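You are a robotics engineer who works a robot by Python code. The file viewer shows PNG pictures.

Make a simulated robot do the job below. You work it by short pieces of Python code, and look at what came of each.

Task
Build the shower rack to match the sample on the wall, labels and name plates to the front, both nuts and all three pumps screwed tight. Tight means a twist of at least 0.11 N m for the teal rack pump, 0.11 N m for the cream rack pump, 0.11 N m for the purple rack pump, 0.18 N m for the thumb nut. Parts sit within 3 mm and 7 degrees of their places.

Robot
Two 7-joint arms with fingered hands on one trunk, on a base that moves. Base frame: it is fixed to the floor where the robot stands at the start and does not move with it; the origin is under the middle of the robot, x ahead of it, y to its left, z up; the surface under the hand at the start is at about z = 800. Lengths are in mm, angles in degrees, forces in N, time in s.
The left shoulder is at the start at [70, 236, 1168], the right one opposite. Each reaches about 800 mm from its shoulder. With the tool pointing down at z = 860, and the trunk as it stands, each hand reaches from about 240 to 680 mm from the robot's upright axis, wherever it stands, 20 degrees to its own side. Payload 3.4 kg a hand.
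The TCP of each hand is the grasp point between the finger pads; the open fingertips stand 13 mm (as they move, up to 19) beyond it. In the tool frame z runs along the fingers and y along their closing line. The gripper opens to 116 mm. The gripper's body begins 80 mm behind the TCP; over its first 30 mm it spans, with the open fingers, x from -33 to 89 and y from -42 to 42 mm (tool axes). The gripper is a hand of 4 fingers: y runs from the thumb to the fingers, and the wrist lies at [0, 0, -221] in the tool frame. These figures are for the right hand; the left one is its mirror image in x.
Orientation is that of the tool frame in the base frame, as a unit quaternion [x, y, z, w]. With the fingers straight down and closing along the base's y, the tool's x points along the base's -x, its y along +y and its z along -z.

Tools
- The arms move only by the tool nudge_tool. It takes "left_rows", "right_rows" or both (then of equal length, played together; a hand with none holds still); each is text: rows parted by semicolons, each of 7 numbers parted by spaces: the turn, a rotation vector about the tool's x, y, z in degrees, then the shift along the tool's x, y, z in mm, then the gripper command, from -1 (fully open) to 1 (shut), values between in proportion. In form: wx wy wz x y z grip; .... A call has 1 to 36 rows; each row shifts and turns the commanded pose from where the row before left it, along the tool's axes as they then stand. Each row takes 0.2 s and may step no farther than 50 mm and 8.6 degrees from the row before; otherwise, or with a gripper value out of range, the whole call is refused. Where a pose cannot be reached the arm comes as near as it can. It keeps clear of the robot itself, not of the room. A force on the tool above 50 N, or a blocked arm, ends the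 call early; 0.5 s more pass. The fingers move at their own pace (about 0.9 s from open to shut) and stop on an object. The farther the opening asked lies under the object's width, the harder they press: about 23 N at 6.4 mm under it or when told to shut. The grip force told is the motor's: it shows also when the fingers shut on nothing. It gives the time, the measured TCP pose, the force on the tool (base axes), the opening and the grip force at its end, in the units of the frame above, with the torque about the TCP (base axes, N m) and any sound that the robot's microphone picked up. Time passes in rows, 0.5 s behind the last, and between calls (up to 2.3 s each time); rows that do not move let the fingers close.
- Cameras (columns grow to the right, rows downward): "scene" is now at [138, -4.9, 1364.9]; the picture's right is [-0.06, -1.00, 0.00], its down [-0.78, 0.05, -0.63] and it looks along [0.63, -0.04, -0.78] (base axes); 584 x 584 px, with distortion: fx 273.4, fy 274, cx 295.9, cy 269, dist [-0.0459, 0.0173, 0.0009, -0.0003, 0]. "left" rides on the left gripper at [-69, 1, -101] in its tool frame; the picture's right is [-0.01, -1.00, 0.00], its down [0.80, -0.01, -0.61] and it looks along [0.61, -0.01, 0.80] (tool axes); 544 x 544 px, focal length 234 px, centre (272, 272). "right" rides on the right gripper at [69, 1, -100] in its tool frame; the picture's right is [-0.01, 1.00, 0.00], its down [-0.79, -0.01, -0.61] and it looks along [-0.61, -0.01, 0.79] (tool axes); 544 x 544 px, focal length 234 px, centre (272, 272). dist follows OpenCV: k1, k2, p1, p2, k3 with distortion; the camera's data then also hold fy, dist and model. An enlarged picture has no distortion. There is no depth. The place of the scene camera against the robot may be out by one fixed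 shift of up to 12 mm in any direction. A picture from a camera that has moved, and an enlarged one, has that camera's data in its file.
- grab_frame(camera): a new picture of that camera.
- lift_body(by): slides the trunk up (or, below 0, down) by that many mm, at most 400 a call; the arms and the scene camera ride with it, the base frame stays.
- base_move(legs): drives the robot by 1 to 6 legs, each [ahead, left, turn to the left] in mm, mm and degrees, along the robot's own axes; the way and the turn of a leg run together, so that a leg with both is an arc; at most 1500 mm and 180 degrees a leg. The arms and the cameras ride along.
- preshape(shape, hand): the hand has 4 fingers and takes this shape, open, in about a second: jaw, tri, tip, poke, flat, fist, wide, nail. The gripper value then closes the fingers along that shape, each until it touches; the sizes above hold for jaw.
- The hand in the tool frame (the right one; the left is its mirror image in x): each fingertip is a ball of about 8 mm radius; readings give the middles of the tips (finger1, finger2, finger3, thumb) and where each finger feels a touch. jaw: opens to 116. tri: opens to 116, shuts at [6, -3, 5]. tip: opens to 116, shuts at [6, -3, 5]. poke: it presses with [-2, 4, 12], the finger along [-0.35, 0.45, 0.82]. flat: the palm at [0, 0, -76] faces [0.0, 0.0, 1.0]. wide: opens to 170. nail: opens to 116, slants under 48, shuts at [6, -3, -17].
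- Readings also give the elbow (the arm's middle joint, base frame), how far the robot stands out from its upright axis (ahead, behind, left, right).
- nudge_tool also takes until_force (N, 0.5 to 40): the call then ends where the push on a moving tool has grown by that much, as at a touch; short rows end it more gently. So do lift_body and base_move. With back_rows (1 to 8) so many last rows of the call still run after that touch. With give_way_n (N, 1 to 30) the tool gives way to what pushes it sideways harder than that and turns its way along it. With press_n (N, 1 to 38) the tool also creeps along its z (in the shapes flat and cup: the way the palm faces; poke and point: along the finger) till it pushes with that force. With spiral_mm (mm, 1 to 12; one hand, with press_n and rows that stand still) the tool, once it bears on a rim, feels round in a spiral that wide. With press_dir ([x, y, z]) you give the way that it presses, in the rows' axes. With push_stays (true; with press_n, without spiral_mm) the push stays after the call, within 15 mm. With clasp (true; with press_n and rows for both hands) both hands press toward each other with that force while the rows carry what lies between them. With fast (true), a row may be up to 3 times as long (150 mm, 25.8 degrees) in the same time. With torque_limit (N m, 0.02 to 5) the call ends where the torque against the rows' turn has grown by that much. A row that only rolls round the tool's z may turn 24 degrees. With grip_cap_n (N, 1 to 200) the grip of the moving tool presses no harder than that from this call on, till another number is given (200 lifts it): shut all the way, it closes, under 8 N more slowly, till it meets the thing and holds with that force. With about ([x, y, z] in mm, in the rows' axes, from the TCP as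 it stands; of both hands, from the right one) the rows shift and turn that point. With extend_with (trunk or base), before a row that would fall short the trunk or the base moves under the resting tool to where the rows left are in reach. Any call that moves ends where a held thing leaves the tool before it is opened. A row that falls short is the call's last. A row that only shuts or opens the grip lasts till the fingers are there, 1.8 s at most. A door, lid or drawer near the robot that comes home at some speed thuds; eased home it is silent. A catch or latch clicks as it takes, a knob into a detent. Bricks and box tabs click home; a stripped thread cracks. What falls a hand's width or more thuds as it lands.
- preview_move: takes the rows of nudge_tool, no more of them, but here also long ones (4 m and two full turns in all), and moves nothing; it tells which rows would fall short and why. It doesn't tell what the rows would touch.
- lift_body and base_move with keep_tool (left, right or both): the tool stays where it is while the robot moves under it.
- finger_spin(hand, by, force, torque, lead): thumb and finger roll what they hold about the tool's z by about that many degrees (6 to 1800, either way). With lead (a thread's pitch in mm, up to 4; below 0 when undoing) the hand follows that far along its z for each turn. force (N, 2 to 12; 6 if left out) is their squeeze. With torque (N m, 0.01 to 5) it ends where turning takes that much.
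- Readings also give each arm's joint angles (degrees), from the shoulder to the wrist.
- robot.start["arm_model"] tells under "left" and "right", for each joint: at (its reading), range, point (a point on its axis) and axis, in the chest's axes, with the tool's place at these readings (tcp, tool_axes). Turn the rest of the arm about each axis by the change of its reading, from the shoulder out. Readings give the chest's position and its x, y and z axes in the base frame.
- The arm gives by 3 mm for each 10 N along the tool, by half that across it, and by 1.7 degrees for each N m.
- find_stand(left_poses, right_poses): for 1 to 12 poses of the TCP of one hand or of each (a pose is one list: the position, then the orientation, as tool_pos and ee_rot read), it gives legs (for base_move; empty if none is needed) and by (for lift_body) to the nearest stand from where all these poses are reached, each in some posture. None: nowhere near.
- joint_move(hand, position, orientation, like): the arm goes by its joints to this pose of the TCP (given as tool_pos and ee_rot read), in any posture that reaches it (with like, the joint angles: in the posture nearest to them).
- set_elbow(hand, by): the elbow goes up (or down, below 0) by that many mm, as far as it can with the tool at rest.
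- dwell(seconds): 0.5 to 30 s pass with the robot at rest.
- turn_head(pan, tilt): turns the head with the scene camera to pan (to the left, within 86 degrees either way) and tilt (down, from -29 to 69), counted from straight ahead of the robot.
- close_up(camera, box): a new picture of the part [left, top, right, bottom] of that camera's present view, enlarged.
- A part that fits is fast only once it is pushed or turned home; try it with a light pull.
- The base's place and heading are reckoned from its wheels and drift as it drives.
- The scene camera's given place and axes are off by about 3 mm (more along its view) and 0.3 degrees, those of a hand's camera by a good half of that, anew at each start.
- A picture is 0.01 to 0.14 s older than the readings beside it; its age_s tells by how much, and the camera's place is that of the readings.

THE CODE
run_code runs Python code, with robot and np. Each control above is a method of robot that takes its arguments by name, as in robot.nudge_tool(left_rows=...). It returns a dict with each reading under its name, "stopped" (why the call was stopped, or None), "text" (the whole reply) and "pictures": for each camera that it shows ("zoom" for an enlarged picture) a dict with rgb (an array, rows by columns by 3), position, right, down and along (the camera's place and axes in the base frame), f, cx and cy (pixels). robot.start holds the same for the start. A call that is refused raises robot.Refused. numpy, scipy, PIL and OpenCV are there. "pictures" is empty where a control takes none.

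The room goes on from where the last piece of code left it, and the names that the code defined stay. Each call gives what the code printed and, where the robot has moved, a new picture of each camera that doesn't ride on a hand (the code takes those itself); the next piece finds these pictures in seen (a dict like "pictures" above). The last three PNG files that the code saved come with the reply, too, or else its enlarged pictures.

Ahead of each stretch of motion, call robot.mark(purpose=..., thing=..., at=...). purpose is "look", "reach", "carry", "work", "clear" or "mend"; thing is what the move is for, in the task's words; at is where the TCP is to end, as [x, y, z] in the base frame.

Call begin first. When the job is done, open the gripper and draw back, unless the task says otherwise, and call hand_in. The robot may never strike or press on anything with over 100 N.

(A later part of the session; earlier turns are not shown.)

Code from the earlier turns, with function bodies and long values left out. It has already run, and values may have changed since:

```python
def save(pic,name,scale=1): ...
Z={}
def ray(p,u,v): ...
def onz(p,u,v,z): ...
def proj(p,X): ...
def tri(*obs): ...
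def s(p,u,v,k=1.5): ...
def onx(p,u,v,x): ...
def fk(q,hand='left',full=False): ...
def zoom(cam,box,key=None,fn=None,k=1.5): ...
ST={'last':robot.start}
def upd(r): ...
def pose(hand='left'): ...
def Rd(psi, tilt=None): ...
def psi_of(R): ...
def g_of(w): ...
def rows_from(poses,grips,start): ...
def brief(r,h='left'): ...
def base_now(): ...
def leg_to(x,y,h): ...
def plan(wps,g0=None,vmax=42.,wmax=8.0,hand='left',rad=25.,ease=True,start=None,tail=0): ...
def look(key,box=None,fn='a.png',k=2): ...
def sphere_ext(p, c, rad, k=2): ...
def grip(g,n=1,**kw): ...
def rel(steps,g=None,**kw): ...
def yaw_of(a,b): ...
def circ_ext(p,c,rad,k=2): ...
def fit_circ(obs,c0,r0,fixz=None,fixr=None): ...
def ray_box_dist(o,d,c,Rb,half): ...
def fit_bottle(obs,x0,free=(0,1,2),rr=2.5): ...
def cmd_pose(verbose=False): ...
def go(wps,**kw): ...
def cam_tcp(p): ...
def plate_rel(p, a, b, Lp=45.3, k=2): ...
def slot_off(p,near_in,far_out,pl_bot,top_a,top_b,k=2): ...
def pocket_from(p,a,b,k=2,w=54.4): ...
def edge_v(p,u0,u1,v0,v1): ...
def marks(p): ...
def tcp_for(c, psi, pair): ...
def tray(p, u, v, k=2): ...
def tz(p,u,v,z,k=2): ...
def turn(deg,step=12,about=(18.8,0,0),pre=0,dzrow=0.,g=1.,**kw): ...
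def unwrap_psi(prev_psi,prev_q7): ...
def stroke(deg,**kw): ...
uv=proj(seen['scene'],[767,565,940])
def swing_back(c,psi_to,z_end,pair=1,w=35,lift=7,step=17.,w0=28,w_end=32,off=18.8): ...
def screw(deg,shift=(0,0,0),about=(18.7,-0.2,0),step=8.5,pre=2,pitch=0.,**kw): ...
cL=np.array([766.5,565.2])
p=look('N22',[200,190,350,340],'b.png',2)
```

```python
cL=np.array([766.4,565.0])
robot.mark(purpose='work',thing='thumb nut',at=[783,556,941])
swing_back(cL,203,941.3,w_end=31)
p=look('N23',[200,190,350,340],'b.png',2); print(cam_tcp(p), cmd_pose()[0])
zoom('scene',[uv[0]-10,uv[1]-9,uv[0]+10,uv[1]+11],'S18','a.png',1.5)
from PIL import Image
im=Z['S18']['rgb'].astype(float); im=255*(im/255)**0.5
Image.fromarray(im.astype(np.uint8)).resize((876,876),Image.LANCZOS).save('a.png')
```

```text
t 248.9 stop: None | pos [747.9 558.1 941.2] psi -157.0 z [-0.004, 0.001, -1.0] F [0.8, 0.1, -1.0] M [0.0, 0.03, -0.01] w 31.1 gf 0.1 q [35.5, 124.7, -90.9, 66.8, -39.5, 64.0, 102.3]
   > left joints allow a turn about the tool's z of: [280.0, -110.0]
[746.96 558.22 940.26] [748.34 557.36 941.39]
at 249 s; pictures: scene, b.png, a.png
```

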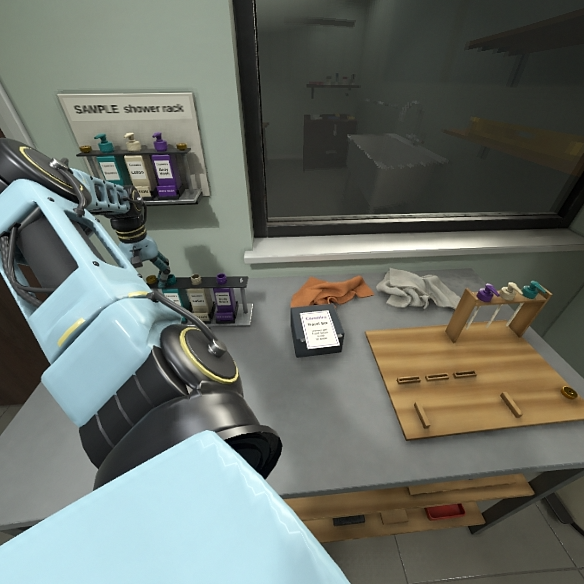

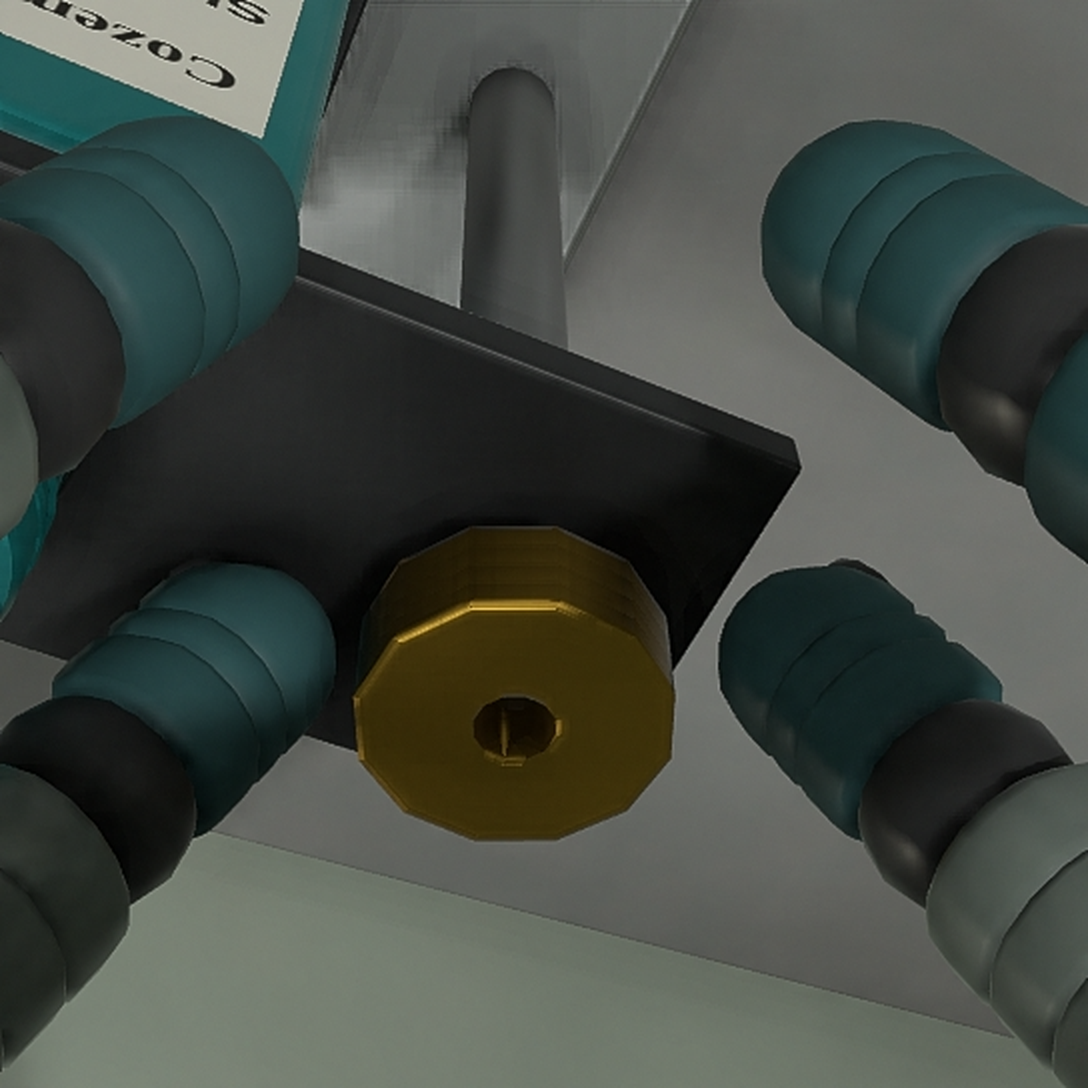

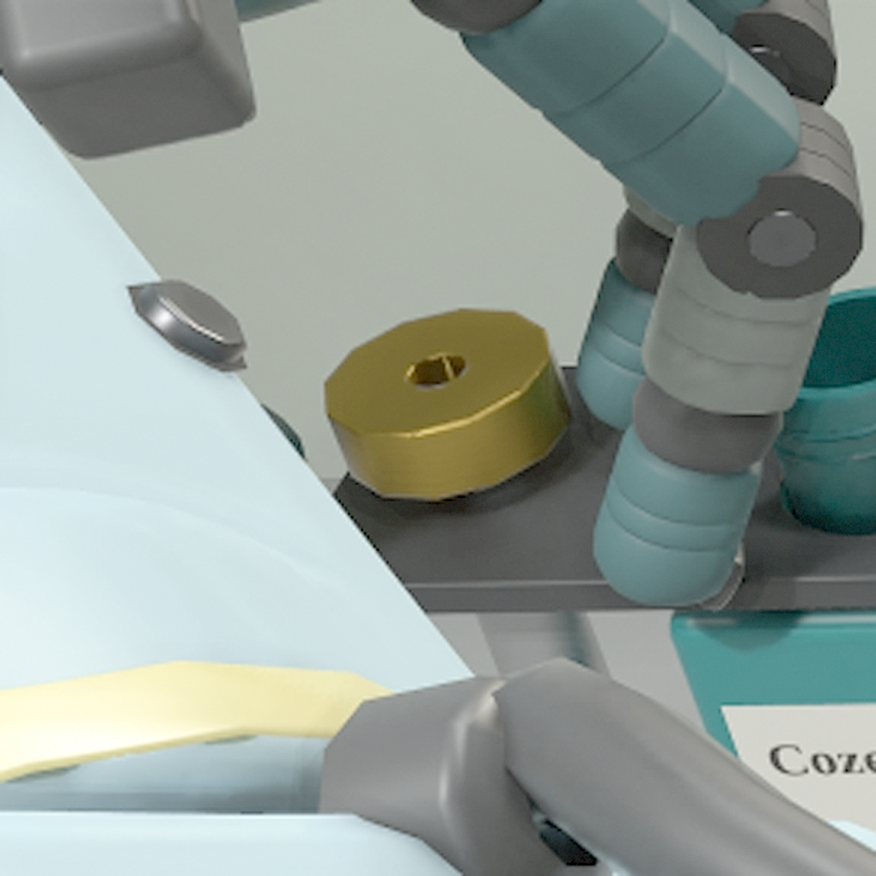

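```python
r=screw(120,shift=(1.3,0.5,0),step=5,pre=2,pitch=1.,torque_limit=0.25)
def nut_torque(r,off=(18.7,0,4)):
    P,R=pose(); rr=R.apply(off)/1000; F=np.array(r['left_force']); M=np.array(r['left_moment'])
    return (M-np.cross(rr,F))[2]
print('torque about nut',nut_torque(r))
p=look('N24',[200,190,350,340],'b.png',2); print(cam_tcp(p), cmd_pose()[0])
```

```text
t 254.7 stop: None | pos [768.7 585.1 940.7] psi 82.8 z [-0.006, 0.0, -1.0] F [-2.8, -1.2, -1.3] M [0.03, 0.01, -0.04] w 4.4 gf 23.0 q [56.3, 117.1, -93.2, 50.5, -56.2, 75.4, -18.9]
   > left_touch: [-, [18.4, 13.2, 3.5], [18.4, -11.5, 4.3], -]
   > left joints allow a turn about the tool's z of: [150.0, -200.0]
psi 82.78166242237307 [[-19.2, 6.6, 4.4], [19.1, 17.6, 4.3], [19.6, -16.7, 3.7], [-18.7, -2.8, 3.0]]
torque about nut 0.00909432057704948
[770.07 582.97 940.92] [769.19 583.63 941.46]
at 255 s; pictures: scene, b.png
```

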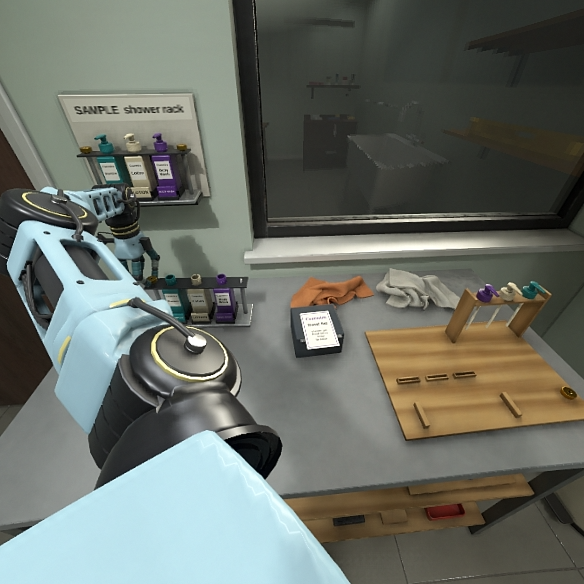

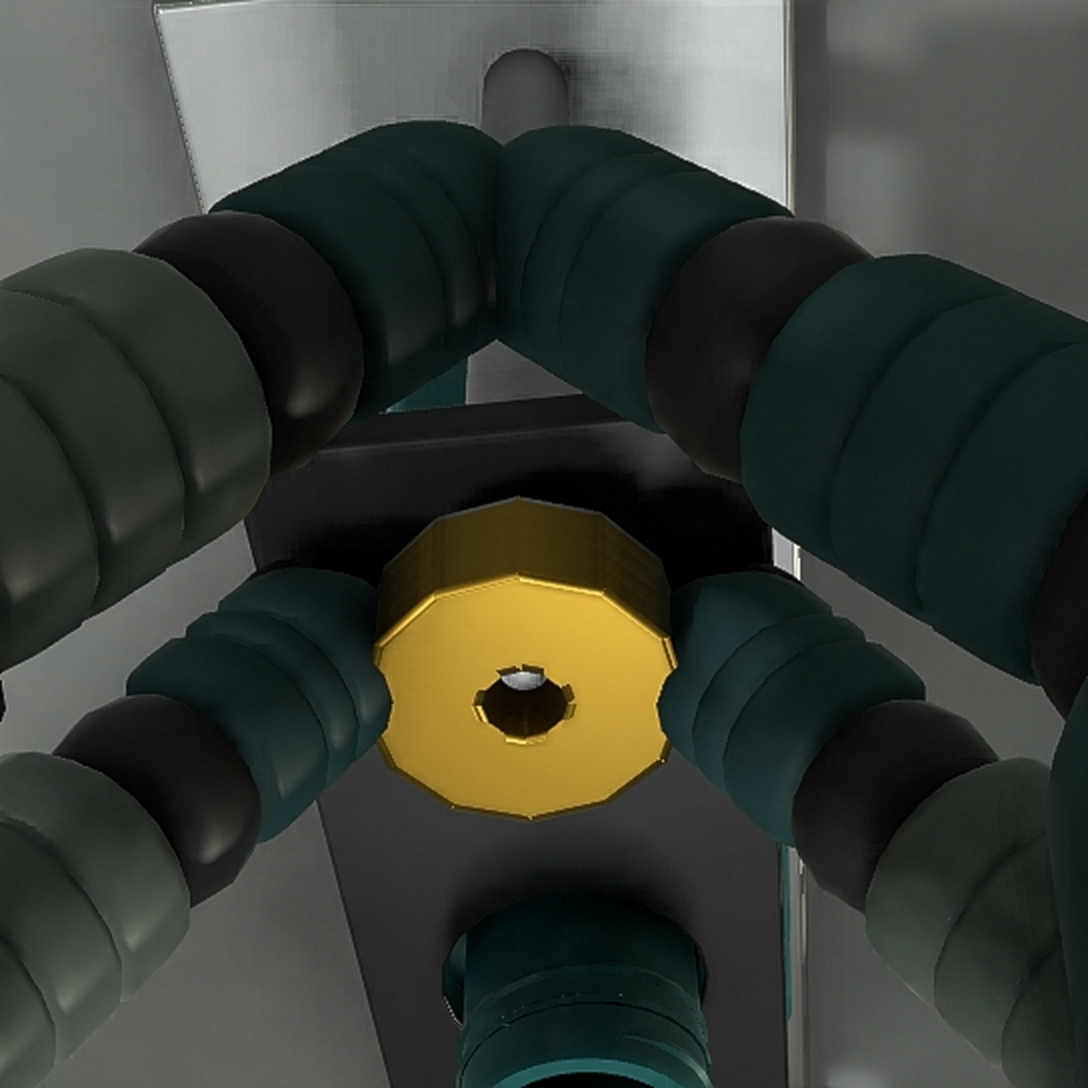

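```python
r=screw(110,step=7,pre=0,pitch=1.,torque_limit=0.25)
print('torque about nut',nut_torque(r))
if not r['stopped'] and nut_torque(r)<0.08:
    cL=np.array([767.0,565.0])
    swing_back(cL,203,940.9,w_end=31)
    r=screw(230,step=7,pre=1,pitch=1.,torque_limit=0.25)
    print('torque about nut',nut_torque(r))
p=look('N25',[200,190,350,340],'b.png',2); print(cam_tcp(p), cmd_pose()[0])
zoom('scene',[uv[0]-20,uv[1]-20,uv[0]+20,uv[1]+20],'S19','a.png',1.5)
```

```text
t 258.5 stop: None | pos [782.9 556.1 940.8] psi -27.4 z [-0.001, 0.002, -1.0] F [0.6, 2.2, -0.8] M [0.01, -0.05, -0.02] w 4.4 gf 23.5 q [61.6, 115.7, -88.5, 52.6, -65.4, 78.6, -122.9]
   > left_touch: [-, [17.7, 12.2, 4.0], [19.0, -12.0, 3.9], -]
   > left joints allow a turn about the tool's z of: [50.0, -310.0]
psi -27.432836841793005 [[-19.2, 6.6, 4.4], [19.1, 17.6, 4.3], [19.6, -16.7, 3.7], [-18.7, -2.8, 3.0]]
torque about nut 0.021701631531953567
t 263.2 stop: None | pos [749.9 557.6 940.2] psi -157.0 z [-0.003, 0.004, -1.0] F [-0.1, 0.6, 0.8] M [-0.03, -0.01, 0.03] w 28.8 gf 0.0 q [36.1, 124.1, -90.5, 66.0, -40.4, 64.6, 102.6]
   > left_touch: [-, [17.5, 24.8, 13.9], -, -]
   > left joints allow a turn about the tool's z of: [280.0, -110.0]
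t 271.6 stop: None | pos [783.3 557.9 939. ] psi -26.7 z [-0.001, 0.004, -1.0] F [0.8, -1.6, -2.6] M [-0.07, -0.02, 0.04] w 3.3 gf 22.8 q [64.1, 115.8, -89.2, 52.6, -67.2, 79.0, -122.2]
   > left_touch: [-, [19.0, 11.7, 4.3], [18.5, -12.9, 4.7], -]
   > left joints allow a turn about the tool's z of: [50.0, -310.0]
psi -26.71039996412742 [[-19.1, 7.1, 4.3], [19.5, 16.2, 4.1], [19.3, -16.0, 3.8], [-19.3, -2.9, 4.8]]
torque about nut 0.02000448037436443
[782.95 556.1  940.6 ] [783.01 556.56 940.98]
at 272 s; pictures: scene, b.png, a.png
```

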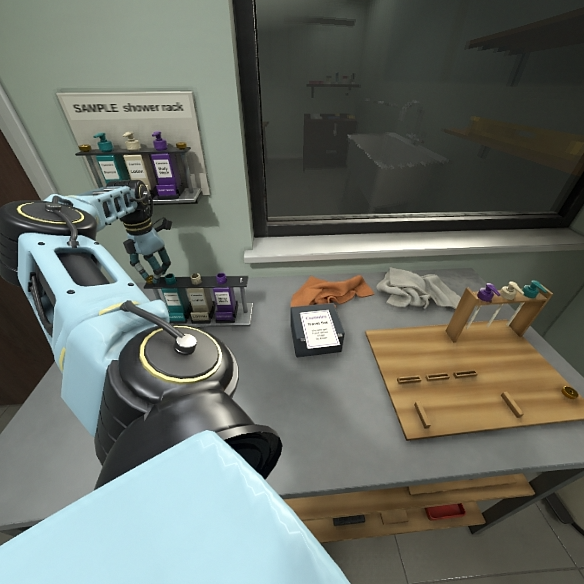

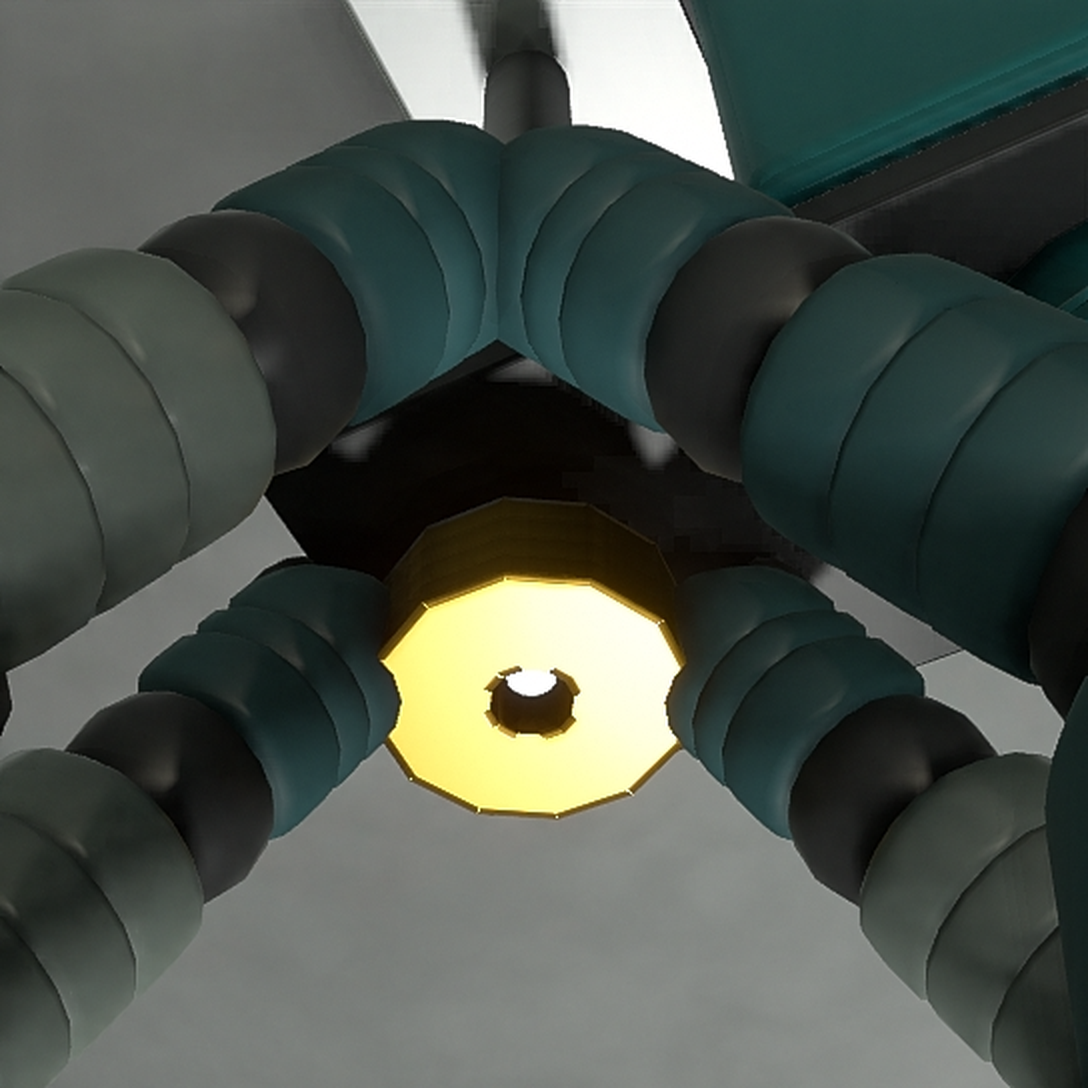

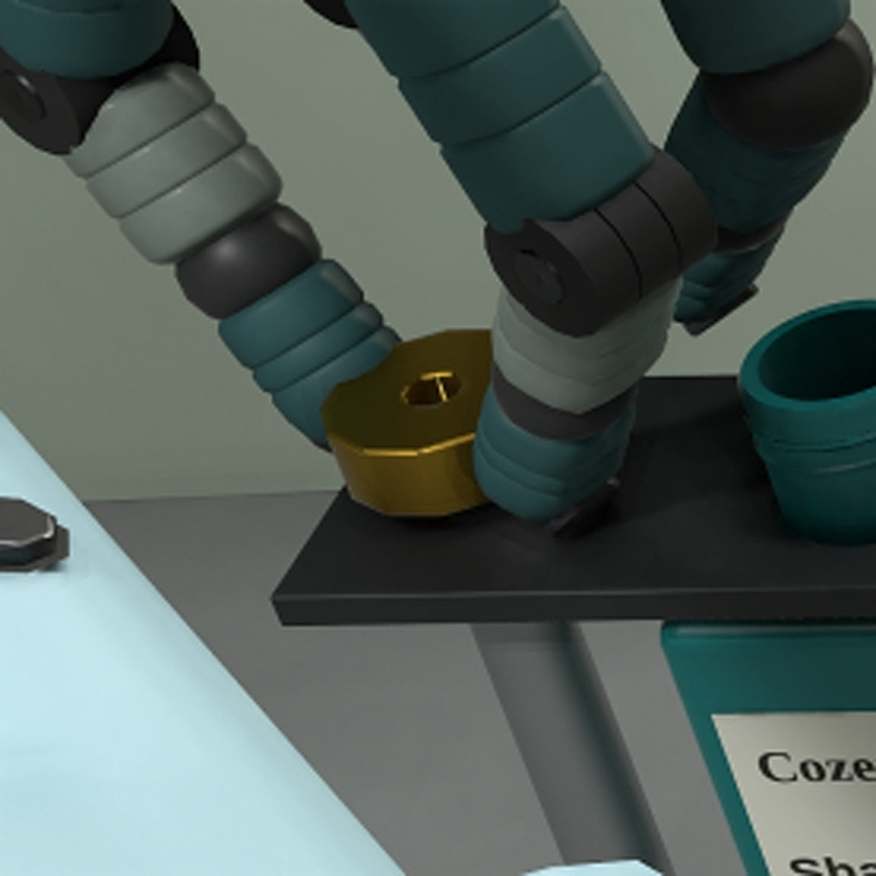

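```python
for i in range(2):
    cL=np.array([766.8,565.0])
    swing_back(cL,203,941.9,w_end=31,lift=6)
    r=screw(230,step=7.5,pre=1,pitch=.5,torque_limit=0.25)
    print('torque about nut',nut_torque(r))
    if r['stopped'] or nut_torque(r)>0.08: break
p=look('N26',[200,190,350,340],'b.png',2); print(cam_tcp(p), cmd_pose()[0])
zoom('scene',[uv[0]-20,uv[1]-20,uv[0]+20,uv[1]+20],'S20','a.png',1.5)
```

```text
t 276.2 stop: None | pos [750.1 558.3 940.8] psi -156.8 z [-0.0, 0.002, -1.0] F [0.4, 0.4, 0.6] M [-0.03, 0.02, 0.0] w 28.4 gf 0.0 q [37.0, 124.5, -90.4, 66.3, -41.4, 64.9, 103.2]
   > left joints allow a turn about the tool's z of: [280.0, -110.0]
t 283.4 stop: stopped in row 27 (left hand): the torque grew by the amount asked; the commanded pose is now the measured one | pos [784.7 571.1 940.3] psi 16.1 z [-0.004, 0.001, -1.0] F [1.8, -1.6, -0.9] M [-0.01, -0.01, 0.2] w 3.0 gf 23.1 q [61.9, 113.9, -90.7, 47.1, -63.3, 78.9, -83.4]
   > left_touch: [-, [17.8, 12.4, 4.1], [18.5, -12.4, 5.2], -]
   > left joints allow a turn about the tool's z of: [90.0, -270.0]
   > stopped in row 27 (left hand): the torque grew by the amount asked; the commanded pose is now the measured one
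psi 16.098391342118248 [[-20.1, 7.4, 4.8], [20.0, 16.5, 3.9], [19.1, -16.7, 5.7], [-19.1, -1.9, 2.8]]
torque about nut 0.16190309253229704
[784.73 571.17 941.55] [784.21 570.33 940.94]
at 283 s; pictures: scene, b.png, a.png
```

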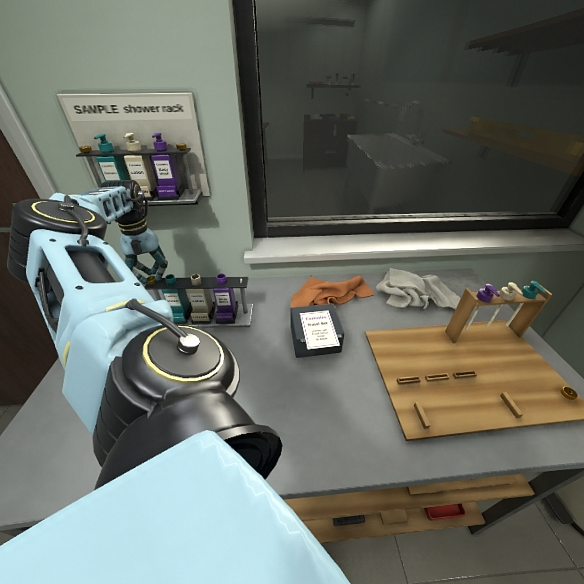

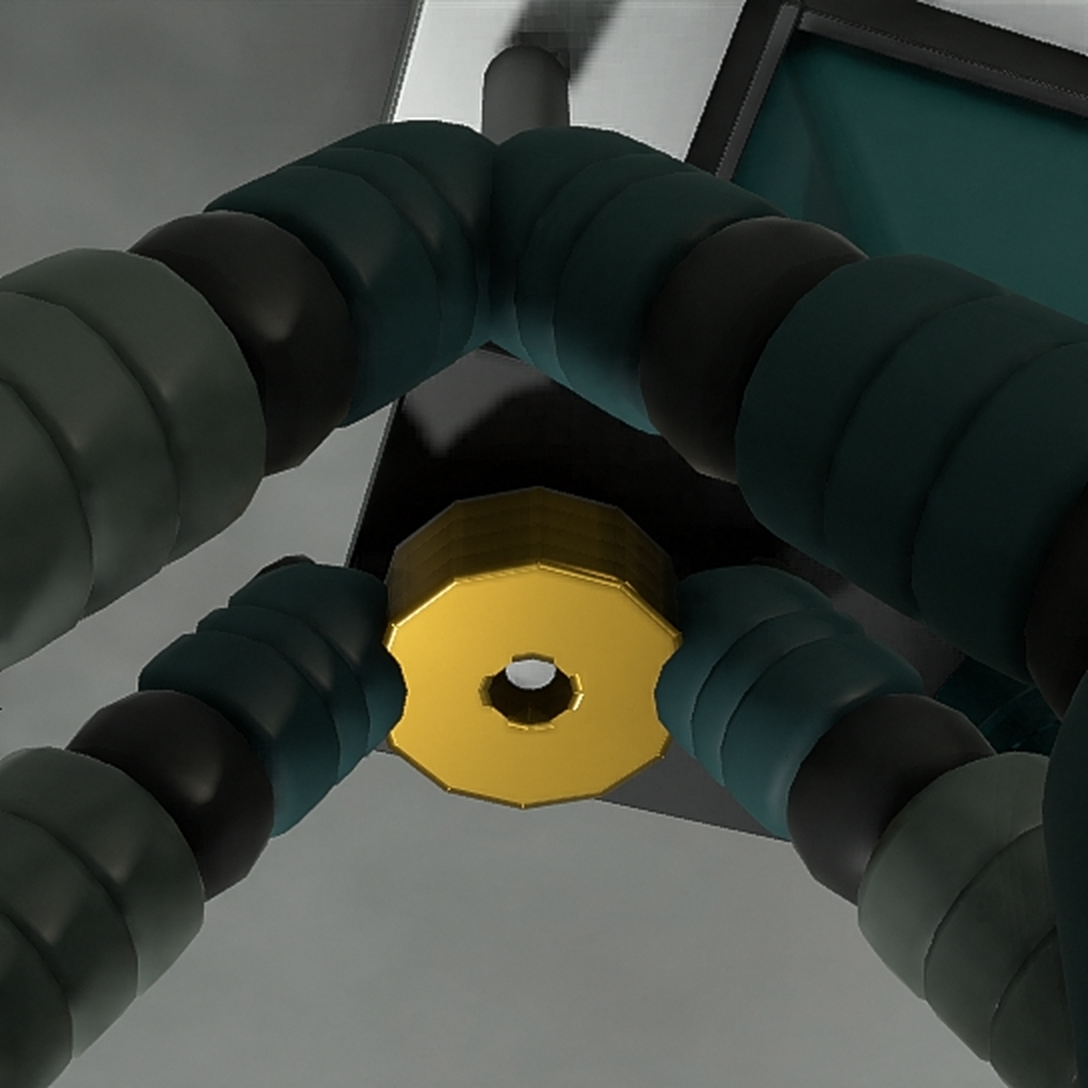

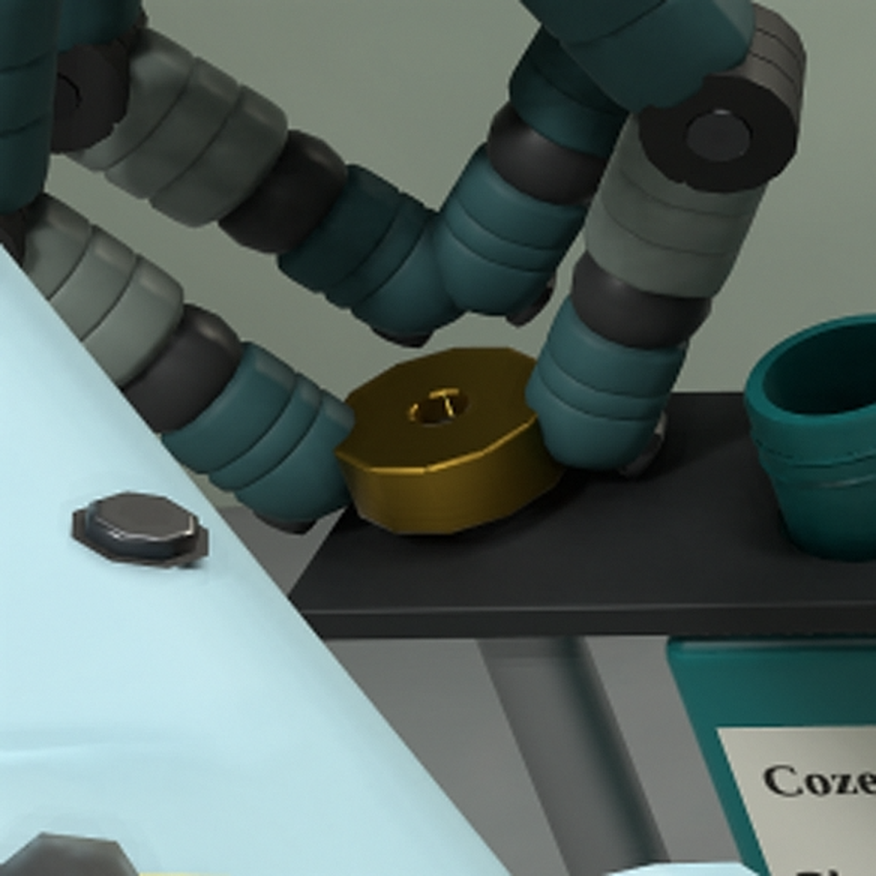

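```python
r=upd(robot.nudge_tool(left_rows='0 0 1 0 0 0 1; 0 0 1 0 0 0 1; 0 0 0 0 0 0 1; 0 0 0 0 0 0 1',about=[18.5,0,0])); brief(r); ST['psi']-=2
print('torque about nut',nut_torque(r)); print([k for k in r.keys() if 'mean' in k])
p=look('N27',[200,190,350,340],'b.png',2)
```

```text
t 284.5 stop: None | pos [784.9 570.6 940.2] psi 14.5 z [-0.006, 0.003, -1.0] F [0.9, 0.3, 0.2] M [0.0, -0.01, 0.26] w 3.0 gf 23.8 q [61.8, 113.6, -90.6, 46.9, -63.4, 79.0, -85.0]
   > left_mean force: [-0.61, -0.61, -0.22]
   > left_touch: [-, [17.7, 11.5, 4.4], [18.4, -11.8, 5.1], -]
   > right_mean force: [-0.03, 0.1, -0.19]
   > left joints allow a turn about the tool's z of: [90.0, -270.0]
torque about nut 0.2612434427918112
['left_mean force', 'right_mean force']
at 284 s; pictures: scene, b.png
```

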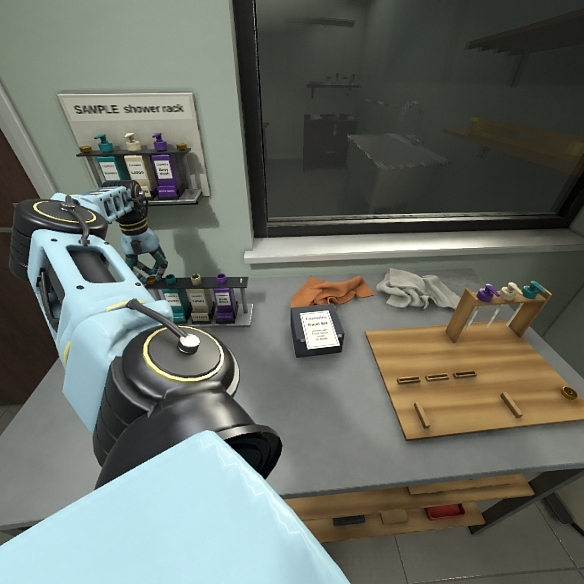

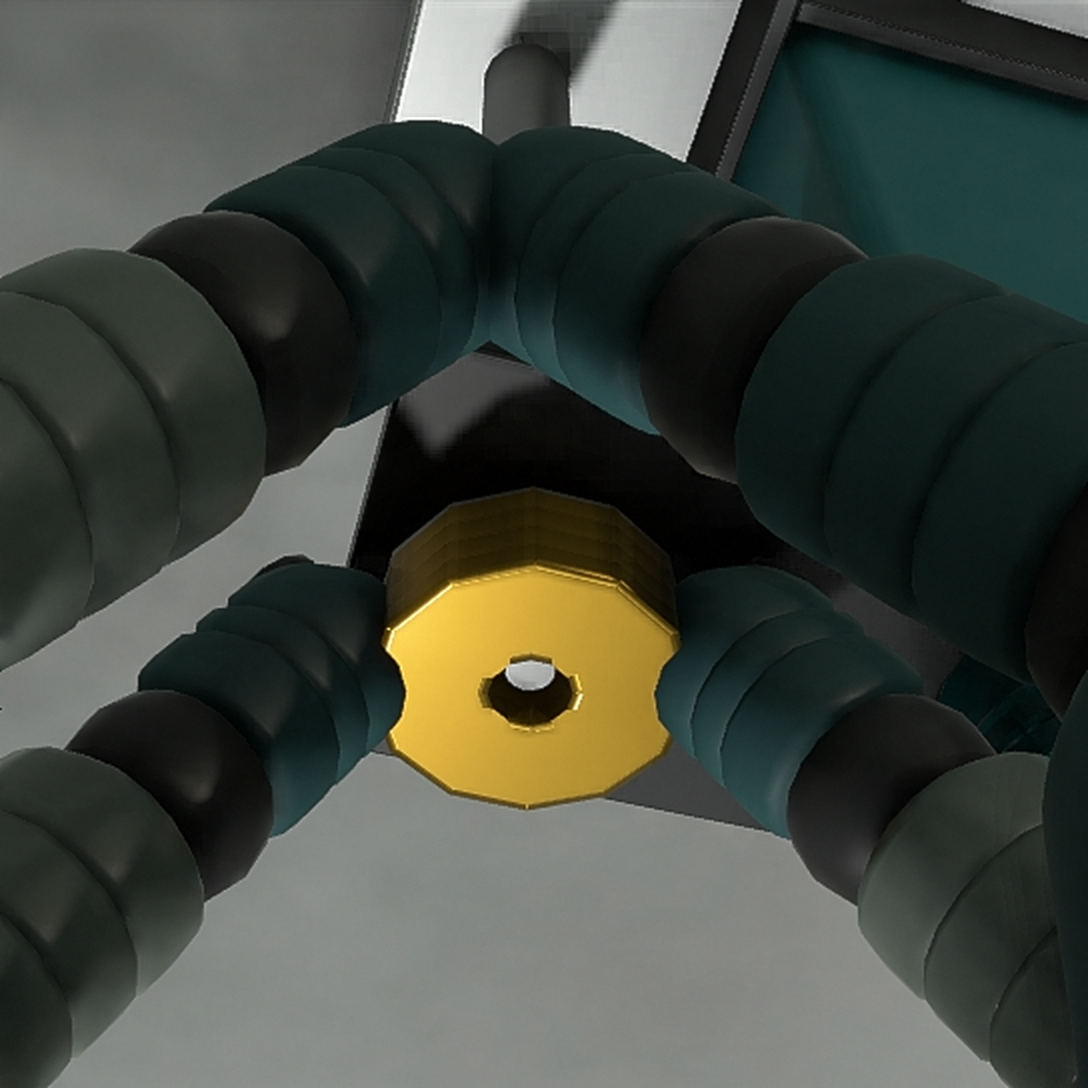

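```python
robot.mark(purpose='clear',thing='thumb nut',at=[700,500,1000])
grip(g_of(31))
P0=cmd_pose()[0]
go([((P0[0],P0[1],965),16,36),((700,500,1000),70,44)],rad=20)
robot.mark(purpose='reach',thing='second thumb nut',at=[708,258,1000])
lg=leg_to(72.5,2,-60); print(lg)
brief(upd(robot.base_move(legs=[lg]))); print(base_now())
```

```text
t 285.4 stop: None | pos [784.9 568.9 942.5] psi 14.1 z [-0.008, 0.003, -1.0] F [-0.4, -0.3, -0.4] M [0.02, 0.04, -0.01] w 30.2 gf 0.0 q [61.8, 113.7, -90.6, 47.0, -63.4, 79.1, -85.3]
   > left_mean force: [0.2, 0.0, -0.16]
   > right_mean force: [-0.09, 0.03, 0.03]
   > left joints allow a turn about the tool's z of: [90.0, -270.0]
t 287.7 stop: None | pos [ 701.6  501.1 1002.7] psi 70.0 z [-0.004, 0.002, -1.0] F [0.1, 0.8, -0.6] M [0.01, -0.01, 0.02] w 42.6 gf 0.0 q [49.6, 139.2, -79.7, 89.9, -59.4, 73.9, -11.0]
   > left joints allow a turn about the tool's z of: [160.0, -250.0]
[213.7, -114.4, -0.1]
t 290.2 stop: None | pos [ 707.6  256.3 1001.6] psi 69.6 z [-0.007, 0.003, -1.0] F [0.0, -0.7, 0.1] M [0.0, -0.03, 0.02] w 42.6 gf 0.0 q [49.6, 139.1, -79.7, 89.8, -59.3, 74.0, -11.1]
[ 66.3   4.1 -60.1]
at 290 s; pictures: scene
```

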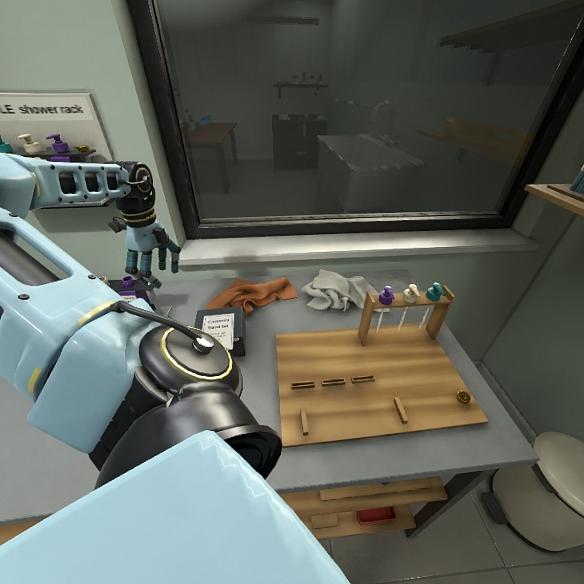

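```python
zoom('scene',[444,377,484,417],'n2','a.png',1.5)
zoom('scene',[360,265,460,365],'pumpsE','b.png',2)
print(Z['n2']['position'],Z['n2']['f'])
print([k for k in Z.keys()])
```

```text
[ 189.7  -45.2 1389.4] 3781.6
['board0', 'board1', 'pumps0', 'base0', 'L0', 'R0', 'base1', 'R0a', 'R0b', 'R0c', 'R0d', 'R0e', 'sample', 'L1', 'R1', 'L1a', 'L1b', 'R1a', 'L2', 'L2a', 'L3', 'K2', 'K2a', 'K2b', 'S3a', 'K3', 'K3a', 'K3z', 'K4', 'K5', 'C1', 'C1a', 'S4a', 'C1t', 'C1c', 'C2', 'C3', 'C4', 'C4a', 'C5', 'C6', 'C7', 'T1', 'T1a', 'T2', 'T3', 'T3a', 'T3z', 'T4', 'T5', 'T6', 'B1', 'B2', 'B3', 'B4', 'B5f', 'B5', 'B6', 'B7', 'B8', 'B9', 'P1', 'P1f', 'P2', 'P3f', 'P3', 'P4', 'P5', 'R2', 'P6', 'P6a', 'S5a', 'U1', 'U1f', 'U2', 'U3', 'U4f', 'U4', 'U5', 'U6', 'U7', 'V1', 'V2', 'V3', 'V4', 'V5', 'V6', 'V7', 'V8', 'V9', 'W1', 'W1f', 'W1n', 'W1r', 'W2n', 'W2r', 'W3n', 'W3r', 'W4n', 'W4r', 'W5n', 'W5r', 'W6', 'W6a', 'N1', 'N1a', 'N2', 'N3', 'N4', 'N5', 'N6', 'N7', 'N8', 'N9', 'N10', 'N10f', 'N10s', 'N11', 'N12', 'N13', 'N14', 'S14', 'N15', 'N16', 'N17', 'N18', 'N19', 'N20', 'S15', 'N21', 'S16', 'N22', 'S17', 'N23', 'S18', 'N24', 'N25', 'S19', 'N26', 'S20', 'N27', 'n2', 'pumpsE']
at 290 s; pictures: a.png, b.png
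```

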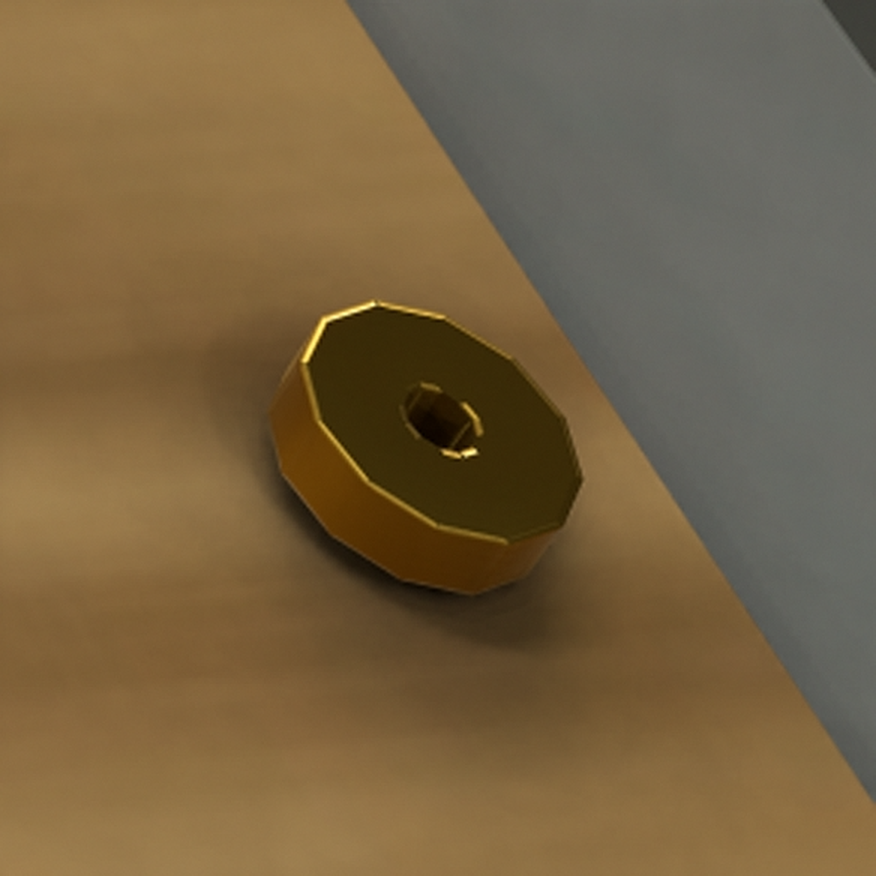

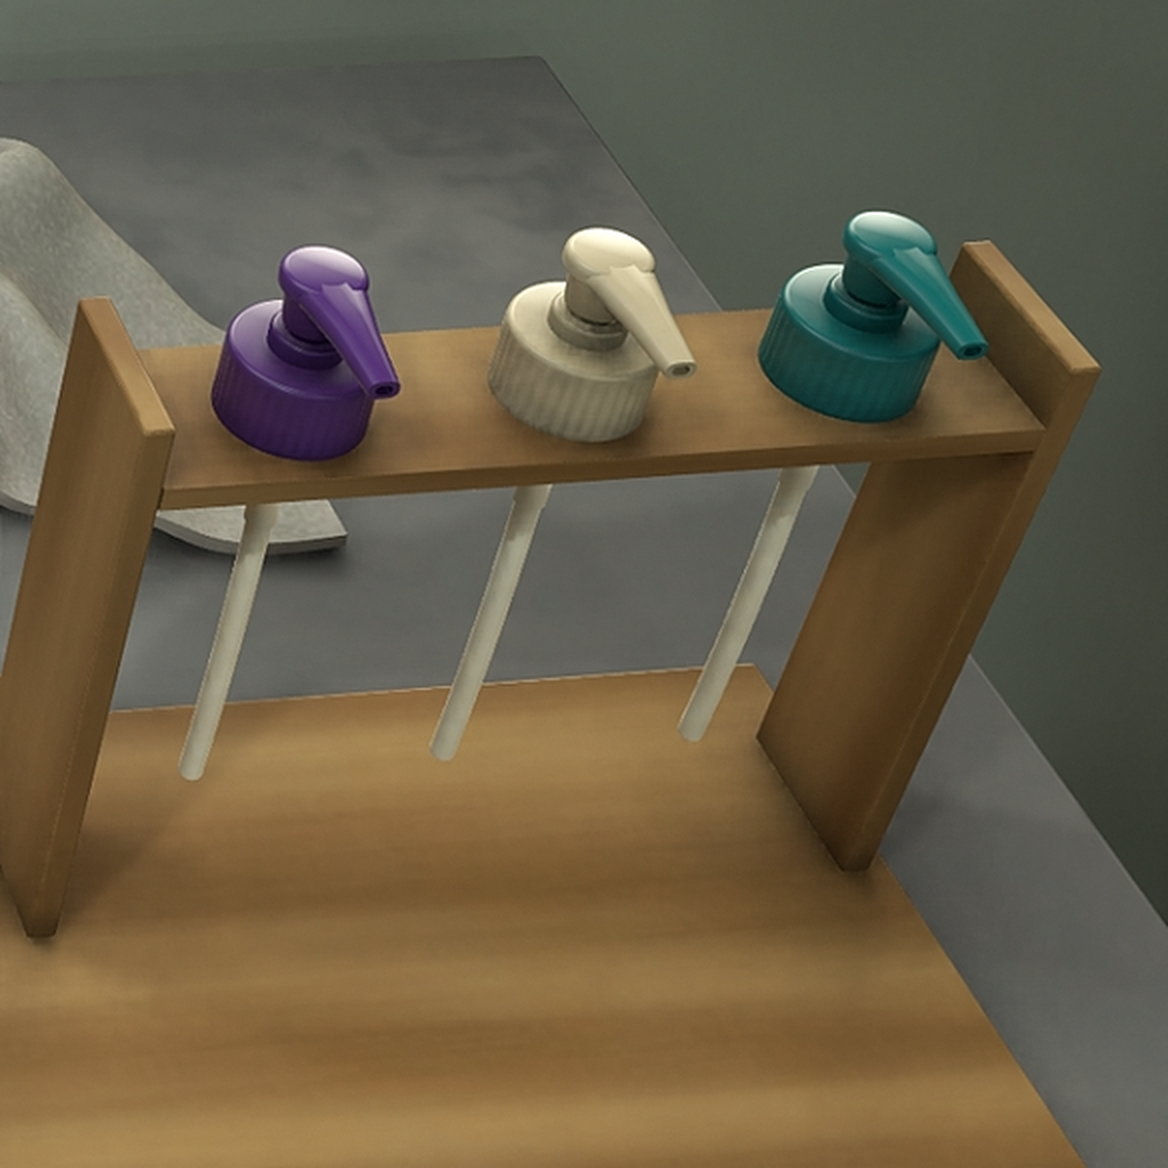

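```python
c2=onz(*s(Z['n2'],441,420),823); print(c2)
def chk(p,psi):
    Pc,Rc=cmd_pose()
    n=8
    ps0=ST['psi']
    poses=[(Pc+(np.array(p)-Pc)*(i+1)/n,Rd(ps0+(psi-ps0)*(i+1)/n)) for i in range(n)]
    print(p,psi,robot.preview_move(left_rows=rows_from(poses,[ST['g']]*n,(Pc,Rc)))['text'][:400])
chk([*tcp_for(c2,100,-1),824],100)
for ps in (205,180,120,30,-25):
    chk([*tcp_for([765.4,325.8],ps,-1),942],ps)
t=tcp_for(c2,100,-1)
go([((560,-120,985),88,None),((t[0]+4,t[1]+15,900),100,None),((t[0],t[1],868),100,None)],rad=60,preview=True)
```

```text
[ 481.17 -424.36  823.  ]
[np.float64(484.46989171641303), np.float64(-443.0727251819193), 824] 100 every row is in reach
left fingertips at the last pose, as now bent (base frame): [[452.0, -429.0, 819.0], [459.0, -467.0, 820.0], [516.0, -457.0, 819.0], [510.0, -419.0, 819.0]]
[np.float64(782.6198479536963), np.float64(333.82974697307327), 942] 205 every row is in reach
left fingertips at the last pose, as now bent (base frame): [[777.0, 299.0, 937.0], [812.0, 315.0, 938.0], [787.0, 368.0, 937.0], [752.0, 353.0, 937.0]]
[np.float64(784.4), np.float64(325.8), 942] 180 every row is in reach
left fingertips at the last pose, as now bent (base frame): [[765.0, 297.0, 937.0], [803.0, 297.0, 938.0], [803.0, 355.0, 937.0], [765.0, 356.0, 937.0]]
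[np.float64(774.9), np.float64(309.3455173280957), 942] 120 every row is in reach
left fingertips at the last pose, as now bent (base frame): [[740.0, 311.0, 937.0], [759.0, 278.0, 938.0], [809.0, 307.0, 937.0], [791.0, 341.0, 937.0]]
[np.float64(748.9455173280957), np.float64(316.3), 942] 30 every row is in reach
left fingertips at the last pose, as now bent (base frame): [[750.0, 351.0, 937.0], [718.0, 332.0, 938.0], [747.0, 282.0, 937.0], [780.0, 300.0, 937.0]]
[np.float64(748.1801520463036), np.float64(333.8297469730733), 942] -25 every row is in reach
left fingertips at the last pose, as now bent (base frame): [[777.0, 352.0, 937.0], [743.0, 368.0, 938.0], [718.0, 316.0, 937.0], [752.0, 299.0, 937.0]]
20 rows: every row is in reach
left fingertips at the last pose, as now bent (base frame): [[452.0, -429.0, 863.0], [459.0, -467.0, 864.0], [516.0, -457.0, 863.0], [510.0, -419.0, 863.0]]
at 290 s; pictures: scene
```

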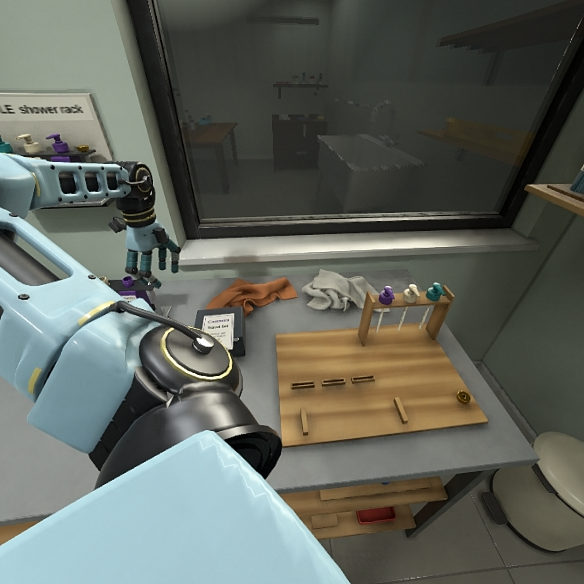

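```python
robot.mark(purpose='reach',thing='second thumb nut',at=[t[0],t[1],824])
go([((560,-120,985),88,None),((t[0]+4,t[1]+15,900),100,None),((t[0],t[1],858),100,None)],rad=60)
p=look('M1',None,'a.png',2)
uvn=proj(p,c2); p=look('M2',[uvn[0]-50,uvn[1]-50,uvn[0]+50,uvn[1]+50],'b.png',2); print(cam_tcp(p),cmd_pose()[0])
```

```text
t 296.4 stop: None | pos [ 484.  -442.8  856.7] psi 99.8 z [-0.003, 0.003, -1.0] F [1.0, -0.9, -0.5] M [-0.02, 0.0, 0.02] w 42.4 gf 0.0 q [73.2, 18.8, -76.0, 56.1, -107.9, 88.0, 106.0]
   > left joints allow a turn about the tool's z of: [270.0, -70.0]
[ 483.73 -441.78  857.59] [ 484.57 -443.02  858.  ]
at 296 s; pictures: scene, a.png, b.png
```

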